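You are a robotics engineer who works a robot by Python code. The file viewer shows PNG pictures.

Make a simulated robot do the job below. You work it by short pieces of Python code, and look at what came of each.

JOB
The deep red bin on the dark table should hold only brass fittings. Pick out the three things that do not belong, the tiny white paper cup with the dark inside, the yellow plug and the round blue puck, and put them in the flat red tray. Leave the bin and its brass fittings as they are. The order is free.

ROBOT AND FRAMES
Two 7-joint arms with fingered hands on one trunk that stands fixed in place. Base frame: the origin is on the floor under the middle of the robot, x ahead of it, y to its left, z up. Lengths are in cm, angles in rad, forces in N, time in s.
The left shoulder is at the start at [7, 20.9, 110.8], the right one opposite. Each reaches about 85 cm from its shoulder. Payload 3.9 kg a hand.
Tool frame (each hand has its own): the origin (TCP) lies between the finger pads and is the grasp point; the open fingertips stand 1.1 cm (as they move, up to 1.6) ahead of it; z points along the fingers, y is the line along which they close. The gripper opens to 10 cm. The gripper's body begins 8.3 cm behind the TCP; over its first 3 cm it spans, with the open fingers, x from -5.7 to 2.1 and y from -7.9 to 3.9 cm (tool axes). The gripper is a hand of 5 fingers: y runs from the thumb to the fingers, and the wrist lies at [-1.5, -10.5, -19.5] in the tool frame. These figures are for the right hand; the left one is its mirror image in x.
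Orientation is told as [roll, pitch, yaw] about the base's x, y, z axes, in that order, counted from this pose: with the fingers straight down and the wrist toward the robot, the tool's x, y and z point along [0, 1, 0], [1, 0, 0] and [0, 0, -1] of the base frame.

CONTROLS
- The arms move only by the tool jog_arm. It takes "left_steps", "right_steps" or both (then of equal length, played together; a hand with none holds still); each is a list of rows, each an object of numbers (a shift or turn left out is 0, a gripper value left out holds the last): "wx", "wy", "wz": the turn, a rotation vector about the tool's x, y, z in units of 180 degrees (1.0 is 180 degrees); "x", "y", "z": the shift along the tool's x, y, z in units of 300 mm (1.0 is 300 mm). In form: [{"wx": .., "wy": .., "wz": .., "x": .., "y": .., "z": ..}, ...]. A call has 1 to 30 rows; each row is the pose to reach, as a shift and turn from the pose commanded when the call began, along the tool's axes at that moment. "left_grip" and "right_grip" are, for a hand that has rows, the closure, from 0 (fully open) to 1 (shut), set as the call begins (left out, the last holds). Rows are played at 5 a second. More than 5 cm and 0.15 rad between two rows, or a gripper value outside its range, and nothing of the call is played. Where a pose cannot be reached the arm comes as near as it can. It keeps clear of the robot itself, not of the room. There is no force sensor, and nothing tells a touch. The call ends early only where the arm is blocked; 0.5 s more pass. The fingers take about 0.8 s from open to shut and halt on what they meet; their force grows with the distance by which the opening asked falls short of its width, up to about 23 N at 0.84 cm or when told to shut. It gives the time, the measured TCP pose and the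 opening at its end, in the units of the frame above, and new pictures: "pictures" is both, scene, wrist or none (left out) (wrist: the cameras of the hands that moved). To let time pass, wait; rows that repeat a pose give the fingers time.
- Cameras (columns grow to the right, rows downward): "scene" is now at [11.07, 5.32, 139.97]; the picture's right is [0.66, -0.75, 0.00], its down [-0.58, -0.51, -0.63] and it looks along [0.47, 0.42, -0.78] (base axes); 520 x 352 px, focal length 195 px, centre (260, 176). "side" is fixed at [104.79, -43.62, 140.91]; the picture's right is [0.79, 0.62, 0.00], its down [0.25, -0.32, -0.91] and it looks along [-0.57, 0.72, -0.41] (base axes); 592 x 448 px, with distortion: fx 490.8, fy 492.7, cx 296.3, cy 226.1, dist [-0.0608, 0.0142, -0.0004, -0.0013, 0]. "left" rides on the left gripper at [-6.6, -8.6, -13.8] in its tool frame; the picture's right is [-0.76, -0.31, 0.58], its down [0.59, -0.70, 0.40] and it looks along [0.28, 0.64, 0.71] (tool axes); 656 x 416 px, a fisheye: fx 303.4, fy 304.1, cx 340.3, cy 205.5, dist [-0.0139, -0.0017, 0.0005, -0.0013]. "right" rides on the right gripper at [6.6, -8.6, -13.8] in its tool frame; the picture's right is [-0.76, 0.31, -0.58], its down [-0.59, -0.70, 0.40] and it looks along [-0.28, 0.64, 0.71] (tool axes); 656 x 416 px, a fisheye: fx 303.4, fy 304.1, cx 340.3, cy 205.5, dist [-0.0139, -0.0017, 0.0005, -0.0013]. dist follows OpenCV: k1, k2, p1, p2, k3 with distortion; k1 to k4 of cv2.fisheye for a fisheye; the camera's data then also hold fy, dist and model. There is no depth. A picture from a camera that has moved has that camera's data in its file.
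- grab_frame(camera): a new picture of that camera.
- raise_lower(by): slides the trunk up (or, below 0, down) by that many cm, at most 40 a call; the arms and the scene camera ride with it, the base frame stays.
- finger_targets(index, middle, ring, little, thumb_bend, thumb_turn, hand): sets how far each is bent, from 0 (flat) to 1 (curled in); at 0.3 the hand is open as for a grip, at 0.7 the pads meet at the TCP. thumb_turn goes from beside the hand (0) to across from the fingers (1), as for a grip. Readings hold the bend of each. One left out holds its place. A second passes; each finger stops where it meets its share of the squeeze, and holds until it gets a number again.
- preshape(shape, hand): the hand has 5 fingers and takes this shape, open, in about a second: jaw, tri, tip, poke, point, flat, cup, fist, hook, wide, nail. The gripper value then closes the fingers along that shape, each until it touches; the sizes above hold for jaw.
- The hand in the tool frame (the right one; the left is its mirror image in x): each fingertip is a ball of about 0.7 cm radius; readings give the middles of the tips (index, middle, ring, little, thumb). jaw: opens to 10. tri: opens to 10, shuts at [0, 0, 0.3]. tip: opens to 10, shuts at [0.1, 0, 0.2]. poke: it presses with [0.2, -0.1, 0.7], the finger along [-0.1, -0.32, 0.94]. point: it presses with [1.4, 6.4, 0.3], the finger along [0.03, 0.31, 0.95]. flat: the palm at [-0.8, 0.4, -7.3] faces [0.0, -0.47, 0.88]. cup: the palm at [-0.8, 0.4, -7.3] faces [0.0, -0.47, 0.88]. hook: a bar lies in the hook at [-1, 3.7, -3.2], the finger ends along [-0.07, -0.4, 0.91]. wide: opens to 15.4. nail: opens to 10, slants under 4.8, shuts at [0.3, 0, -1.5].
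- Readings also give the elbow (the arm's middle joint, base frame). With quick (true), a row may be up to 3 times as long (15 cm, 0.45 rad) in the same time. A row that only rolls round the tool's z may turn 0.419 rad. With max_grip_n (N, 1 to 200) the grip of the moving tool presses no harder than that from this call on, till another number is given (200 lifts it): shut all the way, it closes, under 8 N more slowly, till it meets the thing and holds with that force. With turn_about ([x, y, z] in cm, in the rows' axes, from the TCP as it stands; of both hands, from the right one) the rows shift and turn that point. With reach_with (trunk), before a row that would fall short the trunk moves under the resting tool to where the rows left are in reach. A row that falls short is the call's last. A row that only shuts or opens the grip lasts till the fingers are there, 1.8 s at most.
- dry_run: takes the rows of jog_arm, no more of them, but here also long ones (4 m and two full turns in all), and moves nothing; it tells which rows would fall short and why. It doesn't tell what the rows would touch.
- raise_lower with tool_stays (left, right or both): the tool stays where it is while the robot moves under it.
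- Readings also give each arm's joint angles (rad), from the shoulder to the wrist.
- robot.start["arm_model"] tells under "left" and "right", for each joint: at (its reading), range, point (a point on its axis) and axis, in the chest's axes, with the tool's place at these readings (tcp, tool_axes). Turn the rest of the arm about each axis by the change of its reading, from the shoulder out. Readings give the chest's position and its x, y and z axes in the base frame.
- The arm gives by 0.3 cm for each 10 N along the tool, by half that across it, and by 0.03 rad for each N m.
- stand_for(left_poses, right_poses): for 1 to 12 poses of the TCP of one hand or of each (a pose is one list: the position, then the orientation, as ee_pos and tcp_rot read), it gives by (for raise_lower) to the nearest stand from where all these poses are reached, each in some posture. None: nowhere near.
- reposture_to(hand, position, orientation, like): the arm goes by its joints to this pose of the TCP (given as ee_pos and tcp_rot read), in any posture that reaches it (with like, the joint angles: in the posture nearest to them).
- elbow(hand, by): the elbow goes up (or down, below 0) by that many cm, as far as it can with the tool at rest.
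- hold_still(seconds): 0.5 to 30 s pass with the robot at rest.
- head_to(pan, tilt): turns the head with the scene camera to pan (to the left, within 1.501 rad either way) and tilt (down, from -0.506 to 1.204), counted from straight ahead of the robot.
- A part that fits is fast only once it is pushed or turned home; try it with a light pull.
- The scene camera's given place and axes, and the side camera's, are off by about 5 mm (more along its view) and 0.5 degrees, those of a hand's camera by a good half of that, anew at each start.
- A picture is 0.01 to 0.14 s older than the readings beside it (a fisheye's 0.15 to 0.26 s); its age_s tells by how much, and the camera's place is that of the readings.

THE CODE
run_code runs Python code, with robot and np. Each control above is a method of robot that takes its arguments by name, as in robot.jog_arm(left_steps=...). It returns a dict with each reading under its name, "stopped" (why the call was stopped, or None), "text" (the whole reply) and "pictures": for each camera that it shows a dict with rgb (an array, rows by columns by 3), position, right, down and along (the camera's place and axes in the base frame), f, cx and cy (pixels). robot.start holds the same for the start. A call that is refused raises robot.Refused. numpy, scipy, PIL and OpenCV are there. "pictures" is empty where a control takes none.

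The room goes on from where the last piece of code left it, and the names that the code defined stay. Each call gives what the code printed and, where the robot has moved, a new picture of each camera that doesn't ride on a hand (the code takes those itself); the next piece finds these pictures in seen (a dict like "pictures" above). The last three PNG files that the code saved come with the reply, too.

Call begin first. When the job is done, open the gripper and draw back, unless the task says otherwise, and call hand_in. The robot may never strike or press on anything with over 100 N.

Request:
begin()

```text
The code runs in /workdir/runs/start0.
time_s: 0.0
left_ee_pos: [43.82, 42.71, 129.34]
left_tcp_rot: [0.0, 0.0, 0.326]
left_opening: 9.98
left_shape: jaw
left_bend: [0.3, 0.3, 0.3, 0.3, 0.3, 0.98]
left_fingertips: [[-0.62, 5.49, 0.02], [1.11, 5.74, 0.4], [2.81, 5.82, -0.05], [4.22, 5.39, -2.08], [-0.03, -5.82, 0.34]]
left_joint angles: [2.96, -0.283, -1.019, 1.48, 1.122, -1.506, -0.192]
left_elbow: [13.72, 15.12, 138.42]
right_ee_pos: [36.61, 0.03, 127.88]
right_tcp_rot: [-0.001, -0.001, 0.326]
right_opening: 9.96
right_shape: jaw
right_bend: [0.3, 0.3, 0.3, 0.3, 0.3, 0.98]
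right_fingertips: [[0.59, 5.55, 0.04], [-1.09, 5.65, 0.33], [-2.88, 5.7, 0.02], [-4.32, 5.36, -2.13], [0.0, -5.83, 0.31]]
right_joint angles: [2.615, 0.592, 1.599, 1.751, 1.417, 1.925, -2.819]
right_elbow: [19.92, -34.18, 133.08]
trunk travel left (down, up): [-75.0, 9.0]
chest position: [0.1, -0.02, 110.86]
chest axes: [[1.0, 0.0, 0.0], [0.0, 1.0, 0.0], [0.0, 0.0, 1.0]]
head pan, tilt: [0.721, 0.892]
at 0 s; pictures: scene, side
```

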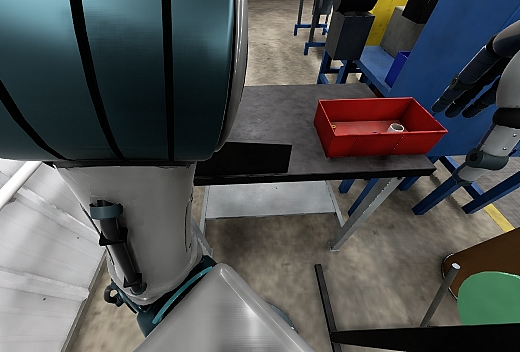

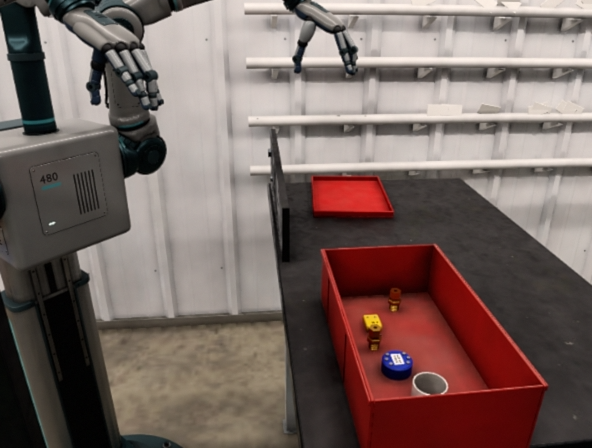

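```python
import numpy as np, cv2, json
from PIL import Image
s=robot.start
for k,v in s.items():
    if k not in('pictures','text'): print(k, v)
for c,p in s['pictures'].items():
    print(c,{k:v for k,v in p.items() if k!='rgb'})
def save(p,name,sc=2,crop=None):
    a=p['rgb'] if isinstance(p,dict) else p
    if crop: a=a[crop[1]:crop[3],crop[0]:crop[2]]
    a=cv2.resize(a,None,fx=sc,fy=sc,interpolation=cv2.INTER_CUBIC)
    Image.fromarray(a).save(name)
save(s['pictures']['side'],'side.png',3,(240,130,592,448))
l=robot.grab_frame(camera='left'); r=robot.grab_frame(camera='right')
print(l.keys())
save(l['pictures']['left'],'l.png');save(r['pictures']['right'],'r.png')
print({k:v for k,v in r['pictures']['right'].items() if k!='rgb'})
```

```text
stopped None
time_s 0.0
left_ee_pos [43.82, 42.71, 129.34]
left_tcp_rot [0.0, 0.0, 0.326]
left_opening 9.98
left_shape jaw
left_bend [0.3, 0.3, 0.3, 0.3, 0.3, 0.98]
left_fingertips [[-0.62, 5.49, 0.02], [1.11, 5.74, 0.4], [2.81, 5.82, -0.05], [4.22, 5.39, -2.08], [-0.03, -5.82, 0.34]]
left_joint angles [2.96, -0.283, -1.019, 1.48, 1.122, -1.506, -0.192]
left_elbow [13.72, 15.12, 138.42]
right_ee_pos [36.61, 0.03, 127.88]
right_tcp_rot [-0.001, -0.001, 0.326]
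right_opening 9.96
right_shape jaw
right_bend [0.3, 0.3, 0.3, 0.3, 0.3, 0.98]
right_fingertips [[0.59, 5.55, 0.04], [-1.09, 5.65, 0.33], [-2.88, 5.7, 0.02], [-4.32, 5.36, -2.13], [0.0, -5.83, 0.31]]
right_joint angles [2.615, 0.592, 1.599, 1.751, 1.417, 1.925, -2.819]
right_elbow [19.92, -34.18, 133.08]
trunk travel left (down, up) [-75.0, 9.0]
chest position [0.1, -0.02, 110.86]
chest axes [[1.0, 0.0, 0.0], [0.0, 1.0, 0.0], [0.0, 0.0, 1.0]]
head pan, tilt [0.721, 0.892]
arm_model {'left': {'at': [2.96008, -0.28327, -1.01857, 1.47934, 1.1219, -1.5057, -0.19268], 'range': [[-1.15192, 2.96706], [-0.40143, 2.56563], [-2.56563, 2.56563], [0.03491, 2.51327], [-2.86234, 2.86234], [-2.86234, 2.86234], [-3.00197, 3.00197]], 'point': [[7.0, 13.95, 0.0], [7.0, 20.87, 0.0], [8.5, 18.46, 8.16], [13.65, 15.25, 27.62], [20.18, 22.7, 32.8], [33.3, 40.76, 37.96], [36.43, 41.82, 33.56]], 'axis': [[0.0, -1.0, 0.0], [-0.9836, 0.0, 0.1806], [-0.1734, 0.2794, -0.9444], [-0.8109, 0.5037, 0.2979], [-0.5724, -0.7885, -0.225], [0.1132, -0.859, 0.4993], [-0.57, -0.1932, 0.7986]], 'slides': [False, False, False, False, False, False, False], 'tcp': [43.74, 42.72, 18.46], 'tool_axes': [[-0.3212, 0.947, -0.0001], [0.947, 0.3212, 0.0], [0.0001, -0.0001, -1.0]]}, 'right': {'at': [2.61398, 0.59097, 1.59959, 1.74987, 1.41633, 1.92423, -2.81836], 'range': [[-1.15192, 2.96706], [-0.40143, 2.56563], [-2.56563, 2.56563], [0.03491, 2.51327], [-2.86234, 2.86234], [-2.86234, 2.86234], [-3.00197, 3.00197]], 'point': [[7.0, -13.95, 0.0], [7.0, -20.88, 0.0], [10.61, -25.69, 6.2], [19.8, -34.47, 22.14], [23.07, -25.78, 28.38], [27.12, -4.8, 36.63], [30.26, -3.73, 32.24]], 'axis': [[0.0, -1.0, 0.0], [0.864, 0.0, -0.5035], [0.4181, -0.5572, 0.7174], [-0.8717, -0.0239, 0.4895], [0.177, 0.916, 0.36], [-0.1864, 0.804, -0.5647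], [0.5701, 0.1934, -0.7985]], 'slides': [False, False, False, False, False, False, False], 'tcp': [36.61, 0.0, 17.13], 'tool_axes': [[-0.3209, 0.9471, 0.0003], [0.9471, 0.3209, 0.0002], [0.0001, 0.0003, -1.0]]}}
scene {'position': array([ 11.07,   5.32, 139.97]), 'right': array([ 0.6603, -0.751 ,  0.    ]), 'down': array([-0.5841, -0.5135, -0.6286]), 'along': array([ 0.4721,  0.4151, -0.7777]), 'f': 195.0, 'cx': 260.0, 'cy': 176.0, 'age_s': 0.049}
right {'position': array([ 26.29,   3.53, 141.75]), 'right': array([ 0.5335, -0.6183,  0.5772]), 'down': array([-0.4772, -0.7834, -0.3982]), 'along': array([ 0.6984, -0.063 , -0.713 ]), 'f': 303.4, 'cx': 340.3, 'cy': 205.5, 'fy': 304.1, 'dist': array([-0.0139, -0.0017,  0.0005, -0.0013]), 'model': 'fisheye', 'age_s': 0.168}
left {'position': array([ 37.74,  33.66, 143.2 ]), 'right': array([-0.048 , -0.8161, -0.5759]), 'down': array([-0.8554,  0.3313, -0.3982]), 'along': array([ 0.5157,  0.4735, -0.714 ]), 'f': 303.4, 'cx': 340.3, 'cy': 205.5, 'fy': 304.1, 'dist': array([-0.0139, -0.0017,  0.0005, -0.0013]), 'model': 'fisheye', 'age_s': 0.22}
side {'position': array([104.79, -43.62, 140.91]), 'right': array([0.7852, 0.6193, 0.    ]), 'down': array([ 0.251 , -0.3182, -0.9142]), 'along': array([-0.5662,  0.7178, -0.4053]), 'f': 490.8, 'cx': 296.3, 'cy': 226.1, 'fy': 492.7, 'dist': array([-0.0608,  0.0142, -0.0004, -0.0013,  0.    ]), 'model': 'radial', 'age_s': 0.03}
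dict_keys(['stopped', 'text', 'taken', 'pictures'])
{'position': array([ 26.29,   3.53, 141.75]), 'right': array([ 0.5335, -0.6183,  0.5772]), 'down': array([-0.4772, -0.7834, -0.3982]), 'along': array([ 0.6984, -0.063 , -0.713 ]), 'f': 303.4, 'cx': 340.3, 'cy': 205.5, 'fy': 304.1, 'dist': array([-0.0139, -0.0017,  0.0005, -0.0013]), 'model': 'fisheye', 'age_s': 0.168}
at 0 s; pictures: side.png, l.png, r.png
```

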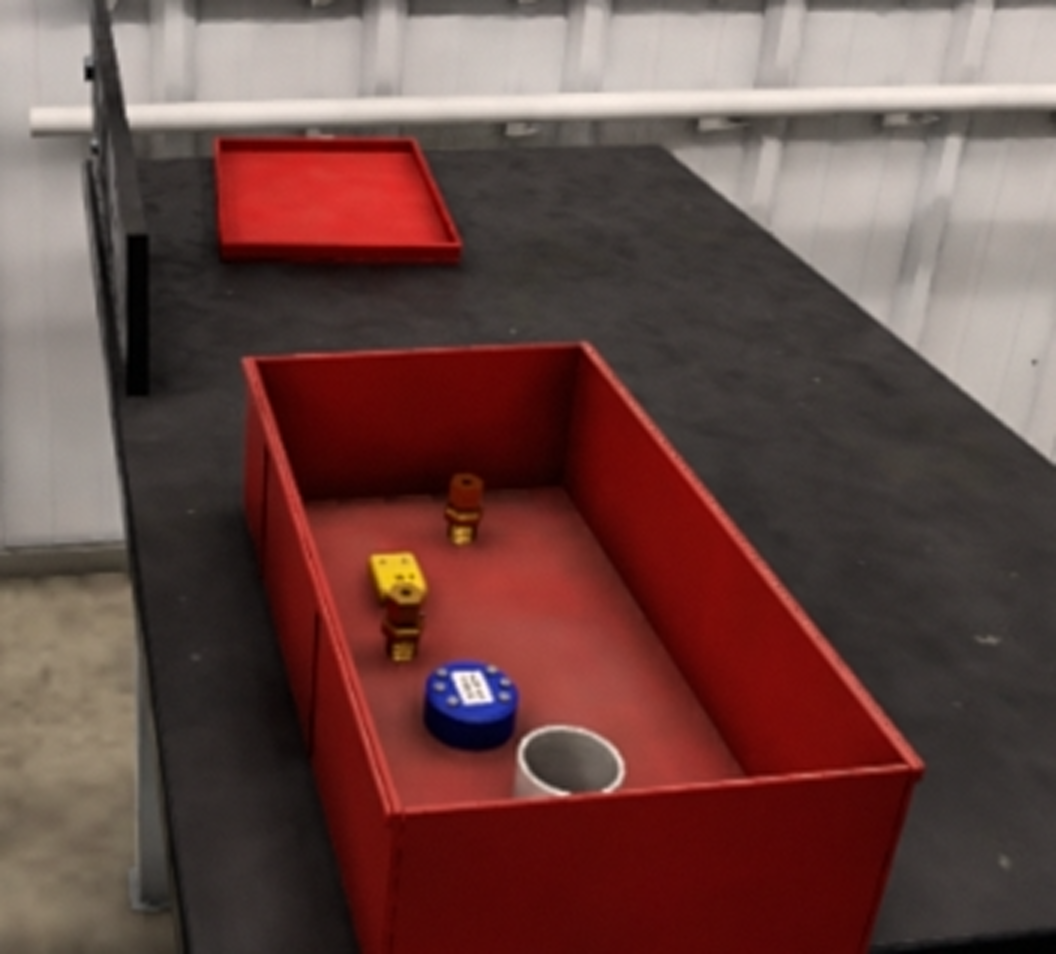

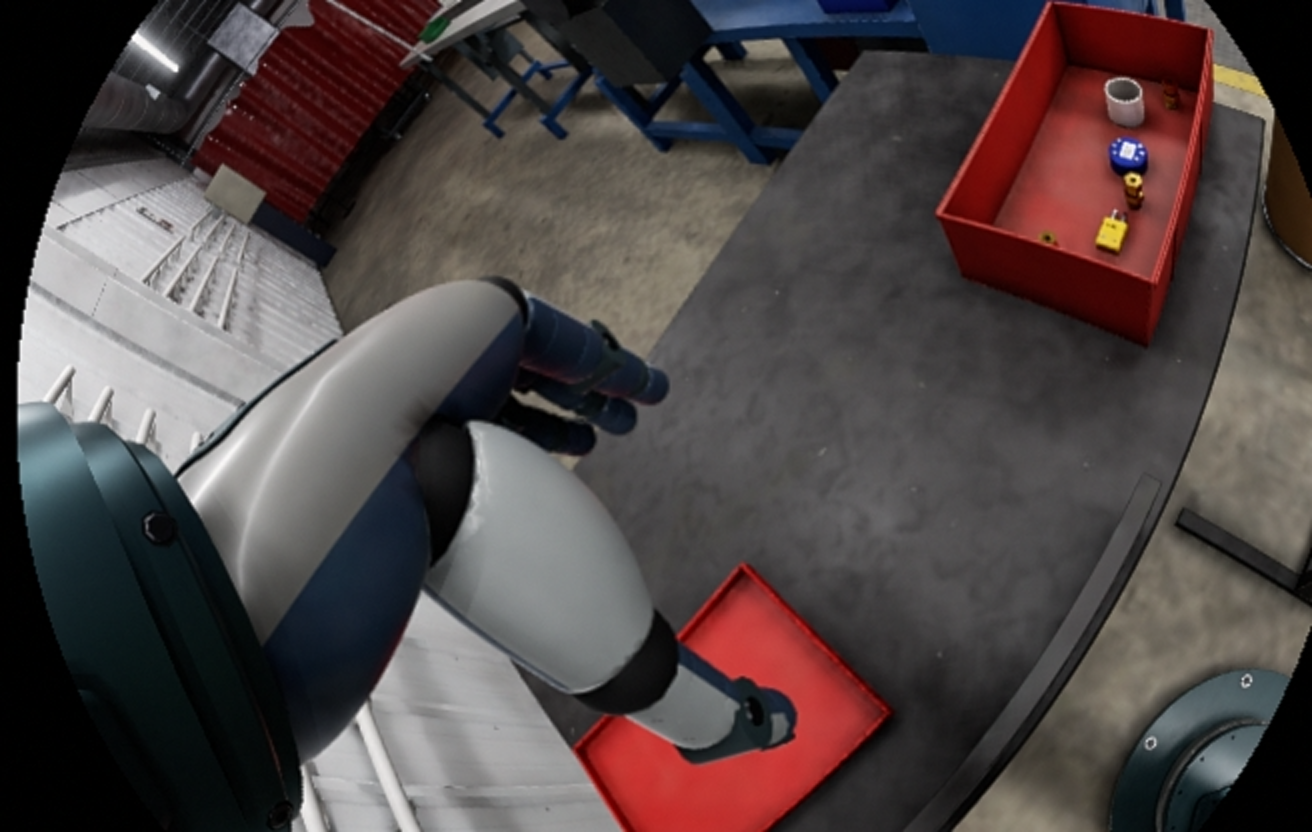

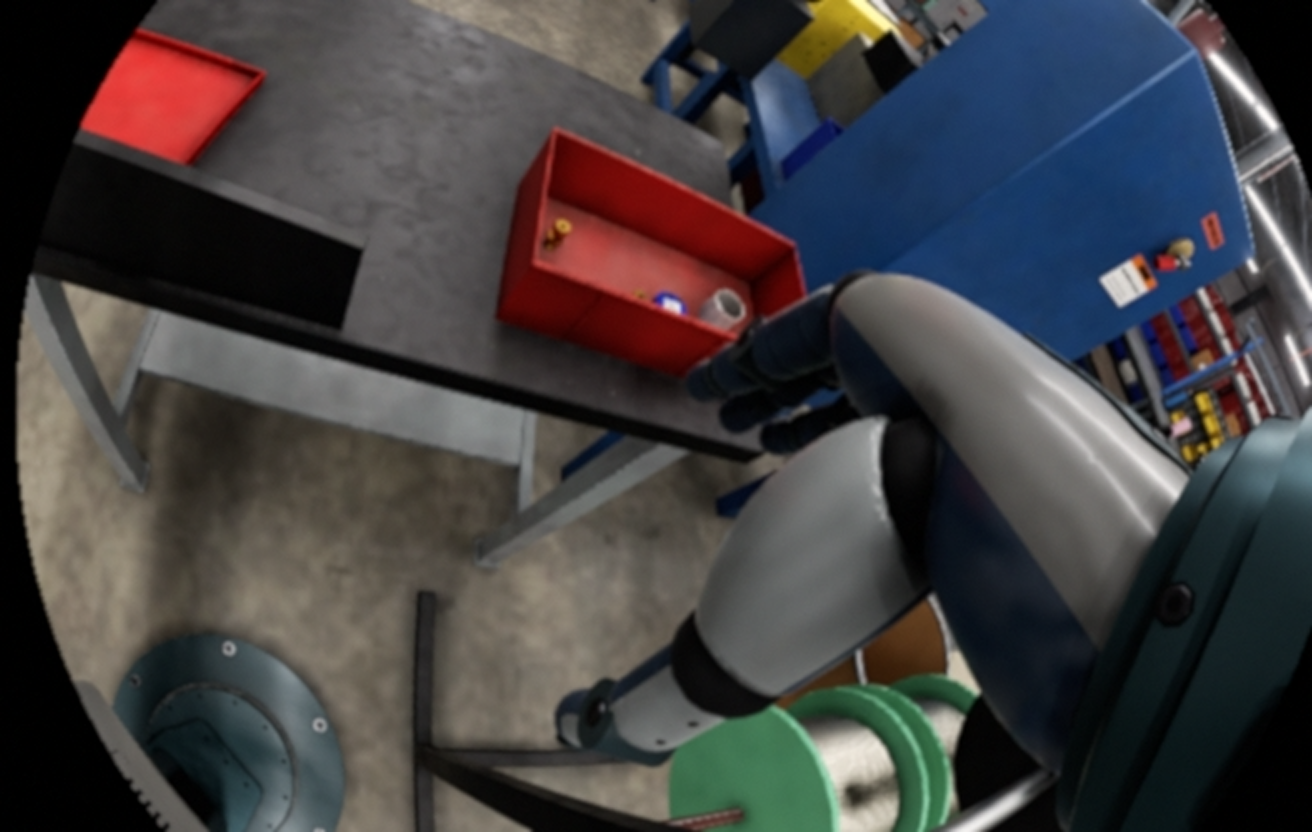

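```python
from scipy.spatial.transform import Rotation as Rot
from scipy.optimize import least_squares
def KD(p):
    K=np.array([[p['f'],0,p['cx']],[0,p.get('fy',p['f']),p['cy']],[0,0,1.]])
    return K,np.array(p.get('dist',[0,0,0,0,0]),float)
def CR(p): return np.array([p['right'],p['down'],p['along']],float).T
def ray(p,uv):
    K,D=KD(p); uv=np.array(uv,float).reshape(1,1,2)
    if p.get('model')=='fisheye':
        x=(uv[0,0,0]-K[0,2])/K[0,0]; y=(uv[0,0,1]-K[1,2])/K[1,1]
        td=np.hypot(x,y); t=td
        for i in range(20): t=td/(1+D[0]*t**2+D[1]*t**4+D[2]*t**6+D[3]*t**8)
        d=np.array([np.sin(t)*x/max(td,1e-9),np.sin(t)*y/max(td,1e-9),np.cos(t)])
    else:
        n=cv2.undistortPoints(uv,K,D)[0,0]; d=np.array([n[0],n[1],1.])
    d=CR(p)@d
    return np.array(p['position'],float),d/np.linalg.norm(d)
def proj(p,X):
    K,D=KD(p); X=np.atleast_2d(np.array(X,float)); c=(X-p['position'])@CR(p)
    if p.get('model')=='fisheye':
        r=np.hypot(c[:,0],c[:,1]); t=np.arctan2(r,c[:,2]); td=t*(1+D[0]*t**2+D[1]*t**4+D[2]*t**6+D[3]*t**8)
        uv=np.c_[K[0,0]*td*c[:,0]/r+K[0,2],K[1,1]*td*c[:,1]/r+K[1,2]]
    else:
        uv=cv2.projectPoints(c,np.zeros(3),np.zeros(3),K,D)[0][:,0]
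    return uv
def tri(obs):
    A=np.zeros((3,3));b=np.zeros(3)
    for p,uv in obs:
        o,d=ray(p,uv); M=np.eye(3)-np.outer(d,d); A+=M;b+=M@o
    X=np.linalg.solve(A,b)
    e=[np.round(proj(p,X)[0]-uv,1).tolist() for p,uv in obs]
    return np.round(X,2),e
def onz(p,uv,z):
    o,d=ray(p,uv); return np.round(o+d*(z-o[2])/d[2],2)
S0=s['pictures']['side'];SC0=s['pictures']['scene'];L0=l['pictures']['left'];R0=r['pictures']['right']
def un(u,v,sc=2,off=(0,0)): return np.array([(u+.5)/sc-.5+off[0],(v+.5)/sc-.5+off[1]])
sd=lambda u,v:(S0,un(u,v,3,(240,130)))
lf=lambda u,v:(L0,un(u,v)); rt=lambda u,v:(R0,un(u,v))
for n,o in dict(A=[sd(245,358),lf(1163,288),rt(533,262)],B=[sd(587,343),lf(937,213),rt(555,130)],C=[sd(922,767),lf(1052,3),rt(795,243)],D=[sd(392,815),lf(1213,30)],
 Abot=[lf(1147,345),rt(497,317)],
 cup=[sd(570,760),lf(1124,88),rt(728,303)],puck=[sd(471,686),lf(1128,150),rt(671,303)],plug=[sd(397,570),lf(1112,233)],
 f1=[sd(465,481),lf(1047,238),rt(563,226)],f2=[sd(405,593),lf(1133,180),rt(640,295)],
 trayfar=[sd(461,243),lf(745,565),rt(266,73)],traynear=[sd(220,246),lf(892,712)],trayfl=[sd(415,139),lf(573,748)],
 board=[sd(138,235),lf(1152,478),rt(364,243)],boardbot=[sd(148,393),rt(342,328)],tabcorner=[lf(1262,120),rt(765,455)]).items():
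    print(n,*tri(o))
```

```text
A [ 61.03  18.29 103.16] [[-1.9, -0.6], [-3.0, -1.0], [0.4, 1.5]]
B [ 76.02  32.36 103.05] [[-0.6, 0.4], [-0.3, 0.9], [0.9, -0.4]]
C [100.77   6.52 103.08] [[-1.3, -1.0], [-1.7, -0.5], [0.2, 1.4]]
D [ 86.28  -7.67 102.98] [[-1.4, 0.3], [-0.6, -0.3]]
Abot [61.41 18.5  93.77] [[0.0, 0.4], [0.3, -0.1]]
cup [87.96  5.37 97.47] [[-0.1, -1.3], [-0.9, 1.3], [1.5, 0.9]]
puck [81.3   9.47 95.54] [[0.3, -1.3], [-0.9, 0.7], [0.8, 1.3]]
plug [73.15 16.31 94.73] [[-0.4, 0.1], [-0.3, -0.2]]
f1 [73.43 23.31 97.16] [[0.0, -0.3], [-0.2, 0.7], [0.6, 0.2]]
f2 [76.09 11.98 97.13] [[0.2, -0.9], [-0.7, 0.4], [0.6, 1.0]]
trayfar [53.72 59.72 94.93] [[-1.0, 0.6], [-1.0, -0.4], [0.3, -0.3]]
traynear [38.17 47.53 94.79] [[-0.0, 0.0], [-0.0, 0.0]]
trayfl [37.03 81.87 95.  ] [[-0.1, 0.1], [-0.1, -0.1]]
board [ 47.48  25.4  105.  ] [[-0.8, 0.2], [-0.9, 1.2], [1.3, -0.5]]
boardbot [47.56 25.74 92.88] [[-2.2, 1.6], [0.3, -3.1]]
tabcorner [ 81.31 -11.8   92.49] [[0.0, 0.0], [0.0, -0.0]]
at 0 s; pictures: none, as the robot has not moved
```

```python
for name,pos in dict(plug=[73.2,16.3,95],puck=[81.3,9.5,95],cup=[88,5.4,96]).items():
    for p in [0,0.2,0.4,0.6,0.8]:
        for hand in ['left','right']:
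            yaw=np.arctan2(pos[1]-(20.9 if hand=='left' else -20.9),pos[0]-7)
            try:
                o=robot.stand_for(**{hand+'_poses':[pos+[0,-p,float(yaw)]]})
                print(name,p,hand,o['text'][:200].replace('\n',' | '))
            except robot.Refused as e: print(name,p,hand,'ref',e)
```

```text
plug 0 left by: 0.0
plug 0 right by: None
plug 0.2 left by: 0.0
plug 0.2 right by: None
plug 0.4 left by: 0.0
plug 0.4 right by: 0.0
plug 0.6 left by: 0.0
plug 0.6 right by: 0.0
plug 0.8 left by: 0.0
plug 0.8 right by: -10.0
puck 0 left by: None
puck 0 right by: None
puck 0.2 left by: None
puck 0.2 right by: None
puck 0.4 left by: 0.0
puck 0.4 right by: None
puck 0.6 left by: 0.0
puck 0.6 right by: None
puck 0.8 left by: -10.0
puck 0.8 right by: -10.0
cup 0 left by: None
cup 0 right by: None
cup 0.2 left by: None
cup 0.2 right by: None
cup 0.4 left by: None
cup 0.4 right by: None
cup 0.6 left by: None
cup 0.6 right by: None
cup 0.8 left by: None
cup 0.8 right by: None
at 0 s; pictures: scene, side
```

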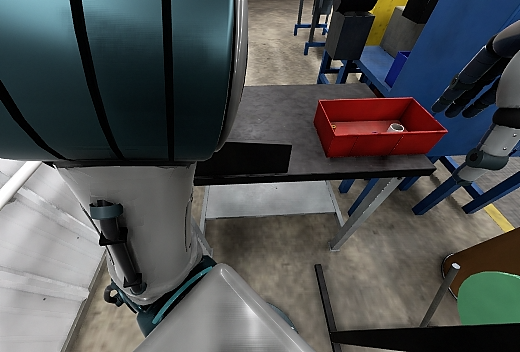

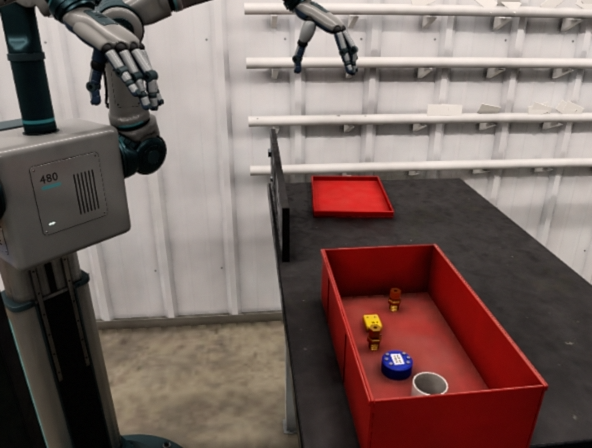

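```python
R0T=np.array([[0,1,0],[1,0,0],[0,0,-1.]]).T
def rpy2R(rpy): return Rot.from_euler('xyz',rpy).as_matrix()@R0T
def R2rpy(R): return Rot.from_matrix(R@R0T.T).as_euler('xyz')
AM=s['arm_model']
def fk(hand,q,chest=(0.1,-0.02,110.86),pts=False):
    m=AM[hand]; R=np.eye(3); t=np.zeros(3); P=[]
    for i in range(7):
        a=np.array(m['axis'][i]);a/=np.linalg.norm(a);p=np.array(m['point'][i])
        P.append(R@p+t+chest)
        Ri=Rot.from_rotvec(a*(q[i]-m['at'][i])).as_matrix()
        t=t+R@(p-Ri@p); R=R@Ri
    T=R@np.array(m['tcp'])+t+chest; Rt=R@np.array(m['tool_axes']).T
    return (T,Rt,np.array(P)) if pts else (T,Rt)
for q4 in [0.035,0.1,0.2,0.3,0.4,0.5,0.6,0.8]:
    q=np.array(AM['left']['at']);q[3]=q4
    T,Rt,P=fk('left',q,pts=True)
    print(q4,np.linalg.norm(P[5]-P[1]).round(2),(Rt.T@(P[5]-T)).round(2))
def sf(pos,rpy,hand='left'):
    return robot.stand_for(**{hand+'_poses':[[float(x) for x in list(pos)+list(rpy)]]})
o=sf([73,16,95],[0,0,0]);print(o)
for p in [0,0.4,0.8]:
    for x in np.arange(76,92,1.):
        pos=np.array([x,10,96]);R=rpy2R([0,-p,-0.1]);W=pos+R@np.array([1.5,-10.5,-19.5])
        o=sf(pos,[0,-p,-0.1])
        print(p,x,'horiz',np.hypot(W[0]-7.1,W[1]-20.85).round(1),'wz',W[2].round(1),o['by'])
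        if o['by'] is None: break
```

```text
0.035 62.59 [  1.5  -10.52 -19.5 ]
0.1 62.72 [  1.5  -10.52 -19.5 ]
0.2 62.78 [  1.5  -10.52 -19.5 ]
0.3 62.69 [  1.5  -10.52 -19.5 ]
0.4 62.44 [  1.5  -10.52 -19.5 ]
0.5 62.04 [  1.5  -10.52 -19.5 ]
0.6 61.48 [  1.5  -10.52 -19.5 ]
0.8 59.91 [  1.5  -10.52 -19.5 ]
{'stopped': None, 'text': 'by: 0.0', 'by': 0.0, 'pictures': {}}
0 76.0 horiz 59.2 wz 115.5 0.0
0 77.0 horiz 60.2 wz 115.5 None
0.4 76.0 horiz 52.4 wz 109.9 0.0
0.4 77.0 horiz 53.4 wz 109.9 0.0
0.4 78.0 horiz 54.4 wz 109.9 0.0
0.4 79.0 horiz 55.4 wz 109.9 0.0
0.4 80.0 horiz 56.4 wz 109.9 0.0
0.4 81.0 horiz 57.4 wz 109.9 0.0
0.4 82.0 horiz 58.4 wz 109.9 0.0
0.4 83.0 horiz 59.4 wz 109.9 0.0
0.4 84.0 horiz 60.4 wz 109.9 None
0.8 76.0 horiz 48.4 wz 102.1 0.0
0.8 77.0 horiz 49.4 wz 102.1 0.0
0.8 78.0 horiz 50.4 wz 102.1 -10.0
0.8 79.0 horiz 51.4 wz 102.1 -10.0
0.8 80.0 horiz 52.4 wz 102.1 -10.0
0.8 81.0 horiz 53.3 wz 102.1 -10.0
0.8 82.0 horiz 54.3 wz 102.1 -10.0
0.8 83.0 horiz 55.3 wz 102.1 -10.0
0.8 84.0 horiz 56.3 wz 102.1 -10.0
0.8 85.0 horiz 57.3 wz 102.1 -10.0
0.8 86.0 horiz 58.3 wz 102.1 -10.0
0.8 87.0 horiz 59.3 wz 102.1 -10.0
0.8 88.0 horiz 60.3 wz 102.1 None
at 0 s; pictures: scene, side
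```

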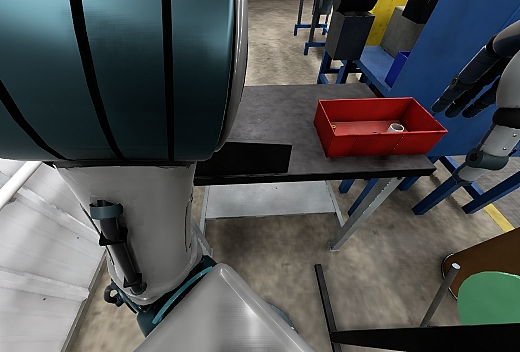

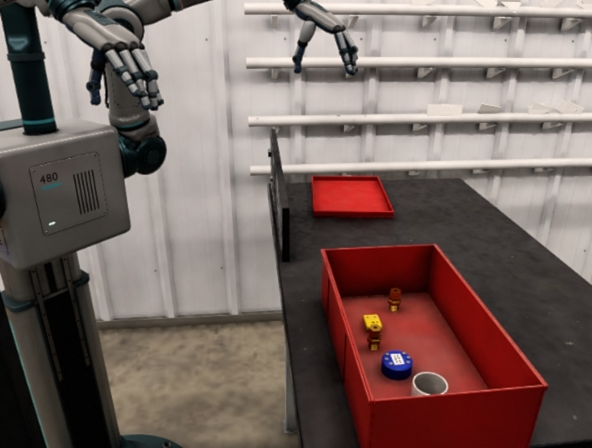

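```python
ST={k:v for k,v in s.items()}
def upd(o):
    for k,v in o.items():
        if k not in('pictures','text'): ST[k]=v
    return o
def pose(h): return np.array(ST[h+'_ee_pos'],float),rpy2R(ST[h+'_tcp_rot'])
def mkrows(h,wps,dl=3.0,da=0.1,start=None):
    p0,Ra=start if start is not None else pose(h)
    rows=[];pp,Rp=p0,Ra
    for (p,R) in wps:
        p=np.array(p,float); R=Rp if R is None else R
        rv=Rot.from_matrix(Rp.T@R).as_rotvec()
        n=int(max(1,np.ceil(np.linalg.norm(p-pp)/dl),np.ceil(np.linalg.norm(rv)/da)))
        for i in range(1,n+1):
            pi=pp+(p-pp)*i/n; Ri=Rp@Rot.from_rotvec(rv*i/n).as_matrix()
            d=Ra.T@(pi-p0)/30; w=Rot.from_matrix(Ra.T@Ri).as_rotvec()/np.pi
            rows.append(dict(x=float(d[0]),y=float(d[1]),z=float(d[2]),wx=float(w[0]),wy=float(w[1]),wz=float(w[2])))
        pp,Rp=p,R
    return rows
def dry(h,wps,**k):
    o=robot.dry_run(**{h+'_steps':mkrows(h,wps,**k)}); return o['text']
def show(h):
    print(h,ST[h+'_ee_pos'],ST[h+'_tcp_rot'],'open',ST[h+'_opening'],'q',ST[h+'_joint angles'],'elb',ST[h+'_elbow'],'chest',ST['chest position'],'t',ST['time_s'])
def mv(h,wps,grip=None,dl=3.0,da=0.1,quiet=False,**k):
    rows=mkrows(h,wps,dl,da)
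    assert len(rows)<=30,len(rows)
    a={h+'_steps':rows}
    if grip is not None: a[h+'_grip']=grip
    o=upd(robot.jog_arm(**a,**k))
    if o['stopped']: print('STOPPED',o['stopped'])
    if not quiet: show(h)
    return o
def cam(c): return robot.grab_frame(camera=c)['pictures'][c]
print(dry('left',[([66,20,120],rpy2R([0,0,-0.1]))]))
print(dry('left',[([66,20,120],rpy2R([0,0,-0.1])),([82,10,112],rpy2R([0,-0.5,-0.18]))]))
print(dry('left',[([66,20,120],rpy2R([0,0,-0.1])),([82,10,112],rpy2R([0,-0.5,-0.18])),([84,8,99],rpy2R([0,-0.5,-0.18]))],dl=5,da=.15))
print(dry('right',[([45,-28,125],rpy2R([0,0,0.3]))]))
```

```text
every row is in reach
left fingertips at the last pose, as now bent (base frame): [[71.4, 18.9, 120.0], [71.7, 20.6, 119.6], [72.0, 22.2, 120.0], [71.7, 23.8, 122.1], [60.2, 20.6, 119.7]]
every row is in reach
left fingertips at the last pose, as now bent (base frame): [[86.6, 8.6, 114.6], [87.3, 10.2, 114.3], [87.5, 11.9, 114.7], [86.4, 13.6, 116.4], [77.1, 10.9, 108.9]]
every row is in reach
left fingertips at the last pose, as now bent (base frame): [[88.6, 6.6, 101.6], [89.3, 8.2, 101.3], [89.5, 9.9, 101.7], [88.4, 11.6, 103.4], [79.1, 8.9, 95.9]]
right hand would fall short: row 4, 5, 6, 7, 8, 9, 10 (row 4: joint 7 at its end (1 is at the shoulder); short by 0.9 cm and 0.0 rad; another posture of the arm reaches the last pose; with reach_with the robot looks for a place from which the rows are in reach)
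right fingertips at the last pose, as now bent (base frame): [[50.1, -25.8, 125.0], [50.8, -27.4, 124.6], [51.3, -29.0, 125.0], [51.4, -30.6, 127.1], [39.5, -29.7, 124.8]]
at 0 s; pictures: scene, side
```

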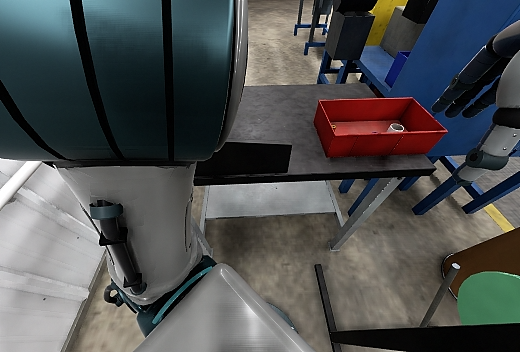

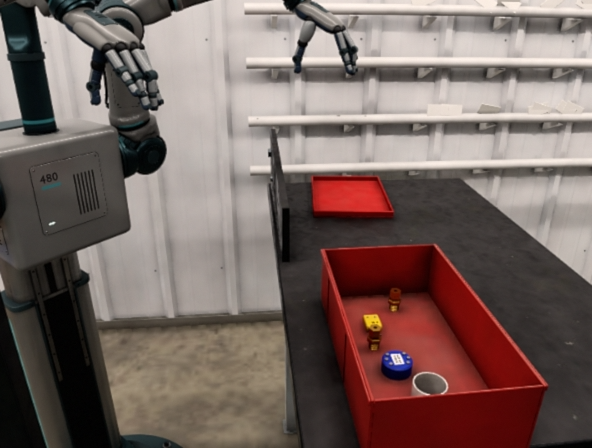

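```python
def ik(hand,p,R,q0,chest=None,w=0.01):
    chest=ST['chest position'] if chest is None else chest
    rg=np.array(AM[hand]['range'])
    def f(q):
        T,Rt=fk(hand,q,chest)
        return np.r_[T-p,30*Rot.from_matrix(R.T@Rt).as_rotvec(),w*(q-q0)]
    o=least_squares(f,np.clip(q0,rg[:,0]+1e-3,rg[:,1]-1e-3),bounds=(rg[:,0],rg[:,1]),max_nfev=60)
    return o.x,np.linalg.norm(o.fun[:6])
rng=np.random.default_rng(0)
def iks(hand,p,R,n=14,chest=None):
    rg=np.array(AM[hand]['range']);out=[]
    for i in range(n):
        q,e=ik(hand,np.array(p,float),R,rng.uniform(rg[:,0],rg[:,1]),chest)
        if e<0.1:
            m=np.minimum(q-rg[:,0],rg[:,1]-q).min()
            out.append((m,q,fk(hand,q,ST['chest position'] if chest is None else chest,True)[2][3]))
    out.sort(key=lambda x:-x[0])
    for m,q,e in out: print(round(m,2),q.round(2),e.round(0))
    return out
iks('right',[50,-25,125],rpy2R([0,0,0.3]));print()
iks('left',[70,20,115],rpy2R([0,0,-0.1]));
for x in [86,87,88,89,90]:
    R=rpy2R([0,-0.5,-0.18]);P=np.array([x,8,99.]);W=P+R@np.array([1.5,-10.5,-19.5])
    print(x,np.linalg.norm(W-[7.1,20.85,110.86]).round(1),dry('left',[([66,20,120],rpy2R([0,0,-0.1])),([82,10,112],R),(P,R)],dl=5,da=.15).split('\n')[0])
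```

```text
0.44 [-0.45  2.13 -2.    1.59 -0.61 -1.78  0.83] [ 16. -44. 126.]
0.37 [1.9  0.97 2.18 1.59 0.7  2.33 2.63] [ 24. -43. 118.]
0.34 [1.95 0.99 2.11 1.59 0.77 2.28 2.66] [ 23. -44. 119.]
0.11 [2.85 0.96 0.92 1.59 1.59 1.67 2.87] [ 14. -43. 128.]
0.09 [2.88 0.94 0.88 1.59 1.62 1.65 2.87] [ 14. -43. 128.]
0.0 [ 2.97  0.89  0.75  1.59 -0.48 -1.58  0.66] [ 13. -42. 130.]
0.0 [-1.15  2.14 -1.08  1.59  0.81  2.24  2.68] [ 23. -44. 119.]

0.89 [ 1.94  0.57  1.68  1.   -1.19 -1.66  0.85] [ 31.  34. 120.]
0.6 [ 2.37  0.43  0.78  1.   -0.6  -1.24  0.6 ] [ 27.  31. 129.]
0.46 [ 1.73  0.51  2.11  1.   -1.42 -1.87  0.9 ] [ 33.  33. 116.]
0.45 [ 2.52  0.18  0.24  1.    0.   -1.06  0.29] [ 26.  25. 132.]
0.31 [ 1.66  0.47  2.25  1.   -1.5  -1.95  0.91] [ 34.  32. 115.]
0.15 [ 2.46 -0.25 -0.51  1.01 -2.7   1.17  2.38] [ 27.  15. 131.]
0.08 [2.5  0.24 0.36 1.01 2.4  1.08 2.92] [ 26.  27. 132.]
0.03 [ 1.55 -0.3  -2.54  1.01 -1.34  2.16  2.01] [ 35.  14. 113.]
0.0 [-1.15  2.57 -1.57  1.01 -1.13 -1.6   0.83] [ 31.  34. 121.]
86 61.4 every row is in reach
87 62.4 every row is in reach
88 63.4 left hand would fall short: row 15 (row 15: the arm is stretched; short by 1.7 cm and 0.0 rad; no clear posture reaches the last pose from here; with reach_with the robot looks for a place from which the rows are in reach)
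89 64.4 left hand would fall short: row 15 (row 15: the arm is stretched; short by 3.6 cm and 0.0 rad; no clear posture reaches the last pose from here; with reach_with the robot looks for a place from which the rows are in reach)
90 65.4 left hand would fall short: row 15, 16 (row 15: the arm is stretched; short by 1.6 cm and 0.0 rad; no clear posture reaches the last pose from here; with reach_with the robot looks for a place from which the rows are in reach)
at 0 s; pictures: scene, side
```

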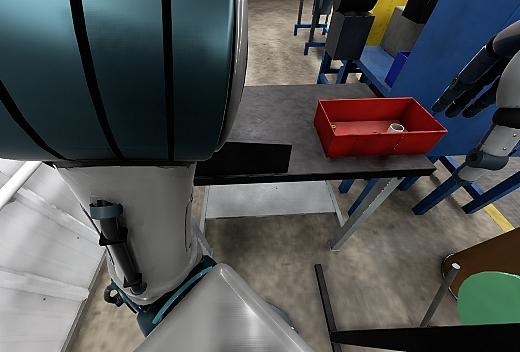

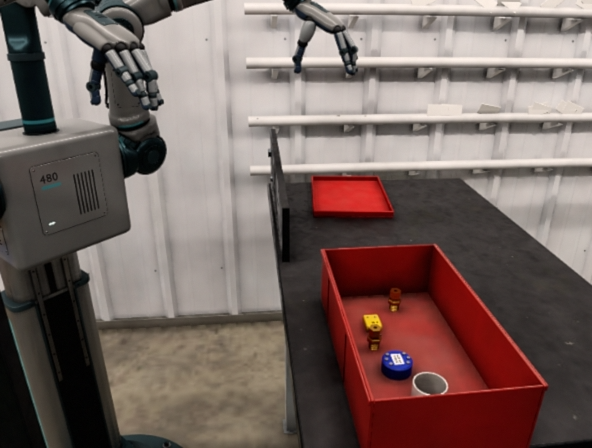

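```python
o=upd(robot.head_to(pan=-0.8,tilt=0.6)); save(o['pictures']['scene'],'a.png')
o=upd(robot.head_to(pan=0.0,tilt=0.55)); save(o['pictures']['scene'],'b.png')
for tgt,y in [([36,-12,128],0.0),([36,-20,128],-0.3),([40,-25,128],-0.6),([40,-25,128],0.9),([50,-18,125],0.9)]:
    print(tgt,y,dry('right',[(tgt,rpy2R([0,0,y]))]).split('\n')[0])
```

```text
[36, -12, 128] 0.0 every row is in reach
[36, -20, 128] -0.3 every row is in reach
[40, -25, 128] -0.6 every row is in reach
[40, -25, 128] 0.9 right hand would fall short: row 3, 4, 5, 6, 7, 8, 9 (row 3: joint 7 at its end (1 is at the shoulder); short by 2.7 cm and 0.087 rad; another posture of the arm reaches the last pose; with reach_with the robot looks for a place from which the rows are in reach)
[50, -18, 125] 0.9 right hand would fall short: row 3, 4, 5, 6, 7, 8 (row 3: joint 7 at its end (1 is at the shoulder); short by 2.9 cm and 0.087 rad; another posture of the arm reaches the last pose; with reach_with the robot looks for a place from which the rows are in reach)
at 4 s; pictures: scene, side, a.png, b.png
```

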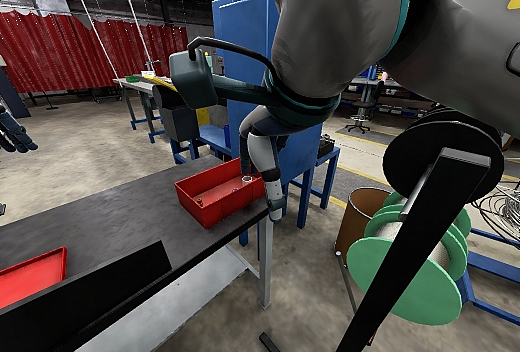

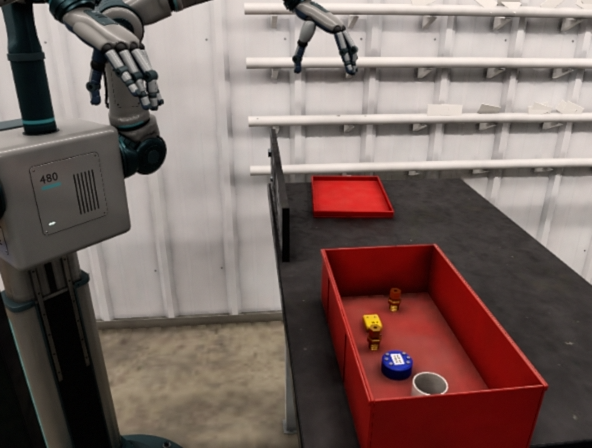

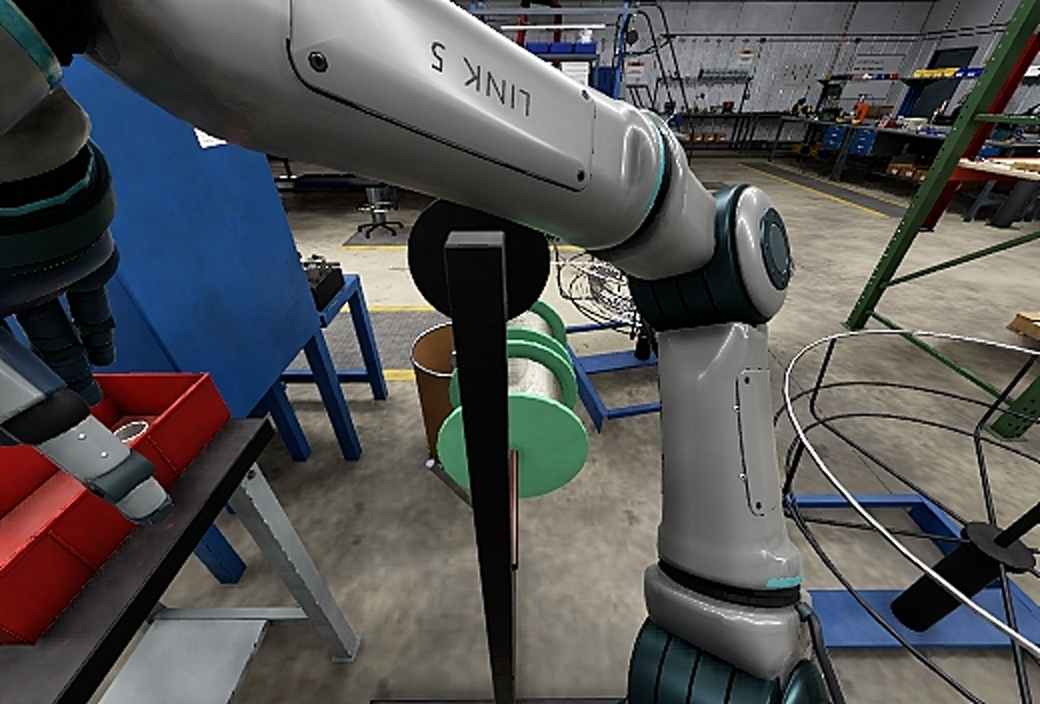

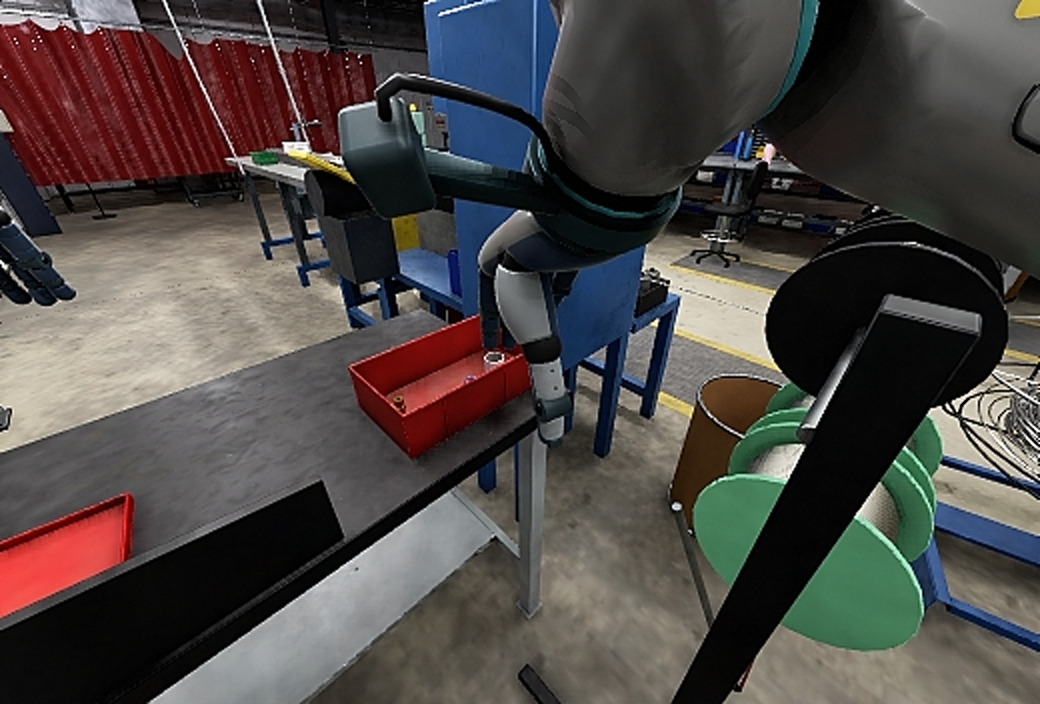

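```python
SCb=o['pictures']['scene']
print({k:v for k,v in SCb.items() if k!='rgb'})
base=onz(R0,un(428,750),4);print('post base',base, onz(R0,un(428,595),4))
oo,d=ray(SCb,un(930,312))
for t in [40,50,60,70,80]: print(t,(oo+t*d).round(1))
print(onz(SCb,un(528,668),4))
```

```text
{'position': array([ 14.53,   0.  , 143.07]), 'right': array([ 4.e-04, -1.e+00,  0.e+00]), 'down': array([-5.226e-01, -2.000e-04, -8.526e-01]), 'along': array([ 8.526e-01,  3.000e-04, -5.226e-01]), 'f': 195.0, 'cx': 260.0, 'cy': 176.0, 'age_s': 0.04}
post base [ 37.82 -26.64   4.  ] [62.71 -1.33  4.  ]
40 [ 39.5 -28.9 131.1]
50 [ 45.7 -36.1 128.1]
60 [ 52.  -43.3 125.2]
70 [ 58.2 -50.5 122.2]
80 [ 64.5 -57.8 119.2]
[63.84 -2.19  4.  ]
at 4 s; pictures: none, as the robot has not moved
```

```python
mv('left',[([62,28,124],rpy2R([0,0,0.0]))])
V1=cam('left');save(V1,'a.png')
mv('left',[([72,20,115],rpy2R([0,0,-0.1]))])
V2=cam('left');save(V2,'b.png')
```

```text
left [61.71, 28.15, 123.85] [0.0, 0.002, -0.001] open 9.98 q [2.656, -0.276, -0.742, 1.148, 1.25, -1.414, -0.14] elb [22.43, 14.87, 134.65] chest [-0.11, 0.14, 110.76] t 5.7
left [72.14, 20.08, 115.25] [0.004, 0.001, -0.094] open 9.98 q [2.332, -0.239, -0.618, 0.812, 1.168, -1.257, -0.045] elb [29.35, 15.63, 128.7] chest [-0.03, 0.07, 110.87] t 7.5
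at 8 s; pictures: scene, side, a.png, b.png
```

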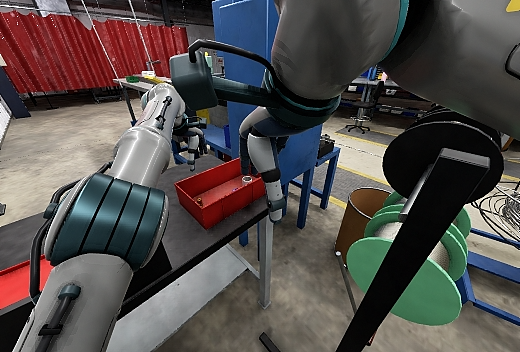

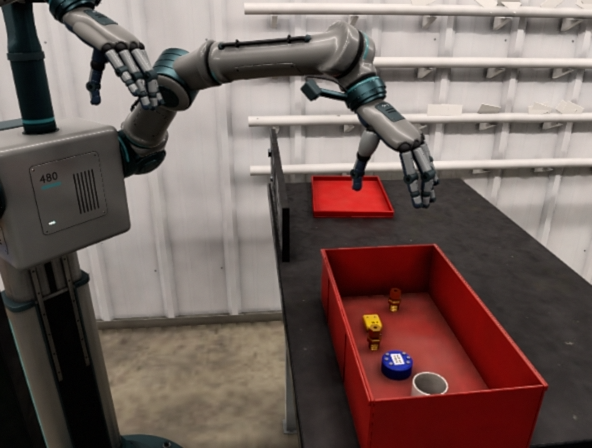

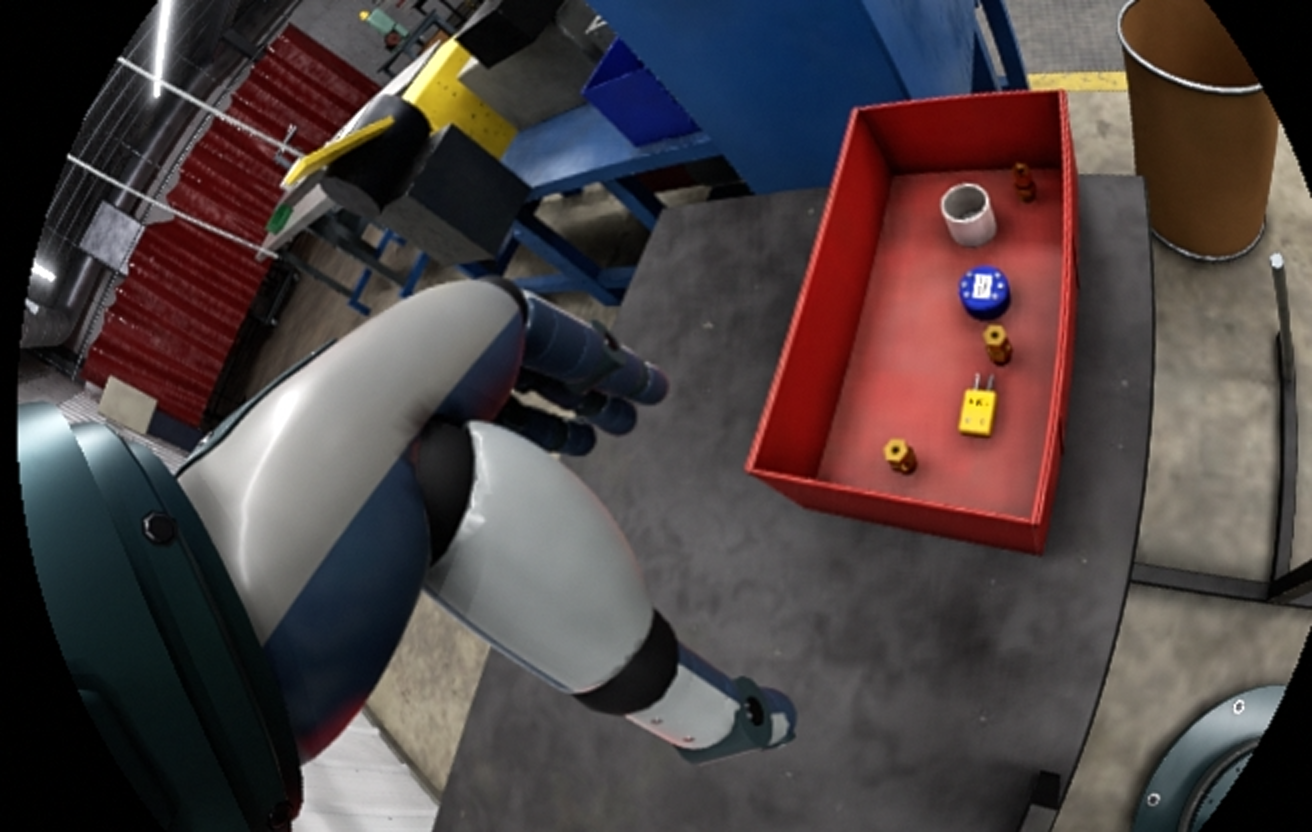

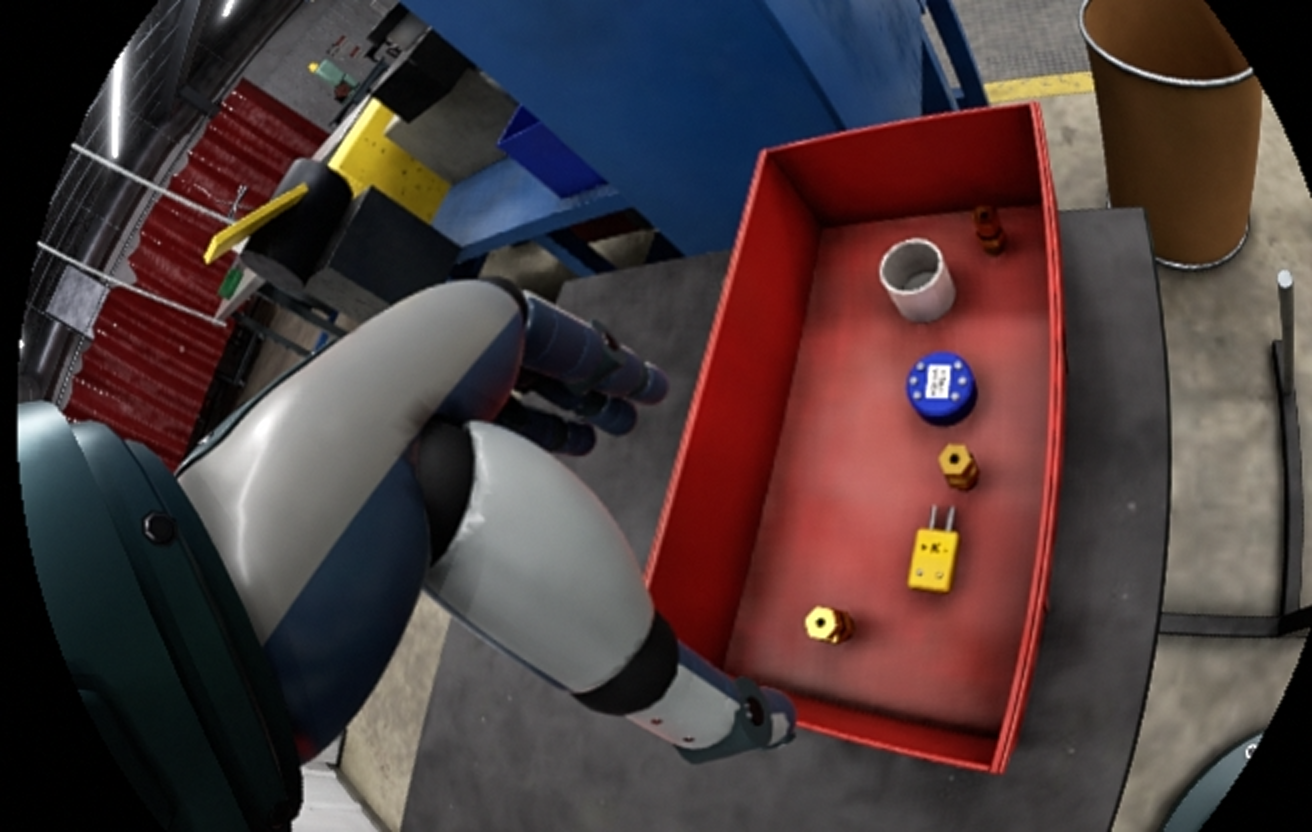

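```python
mv('left',[([78,10,113],rpy2R([0,-0.2,-0.3]))])
V3=cam('left');S3=seen['side']
save(V3,'a.png',2)
save(V2,'b.png',5,(380,90,540,340))
save(cam('side'),'c.png',6,(330,270,500,420))
```

```text
left [77.82, 9.85, 112.88] [-0.004, -0.206, -0.302] open 9.98 q [2.197, -0.284, -0.543, 0.67, 1.255, -1.009, -0.255] elb [31.43, 14.66, 125.25] chest [-0.07, -0.06, 110.79] t 8.9
at 9 s; pictures: scene, side, a.png, b.png, c.png
```

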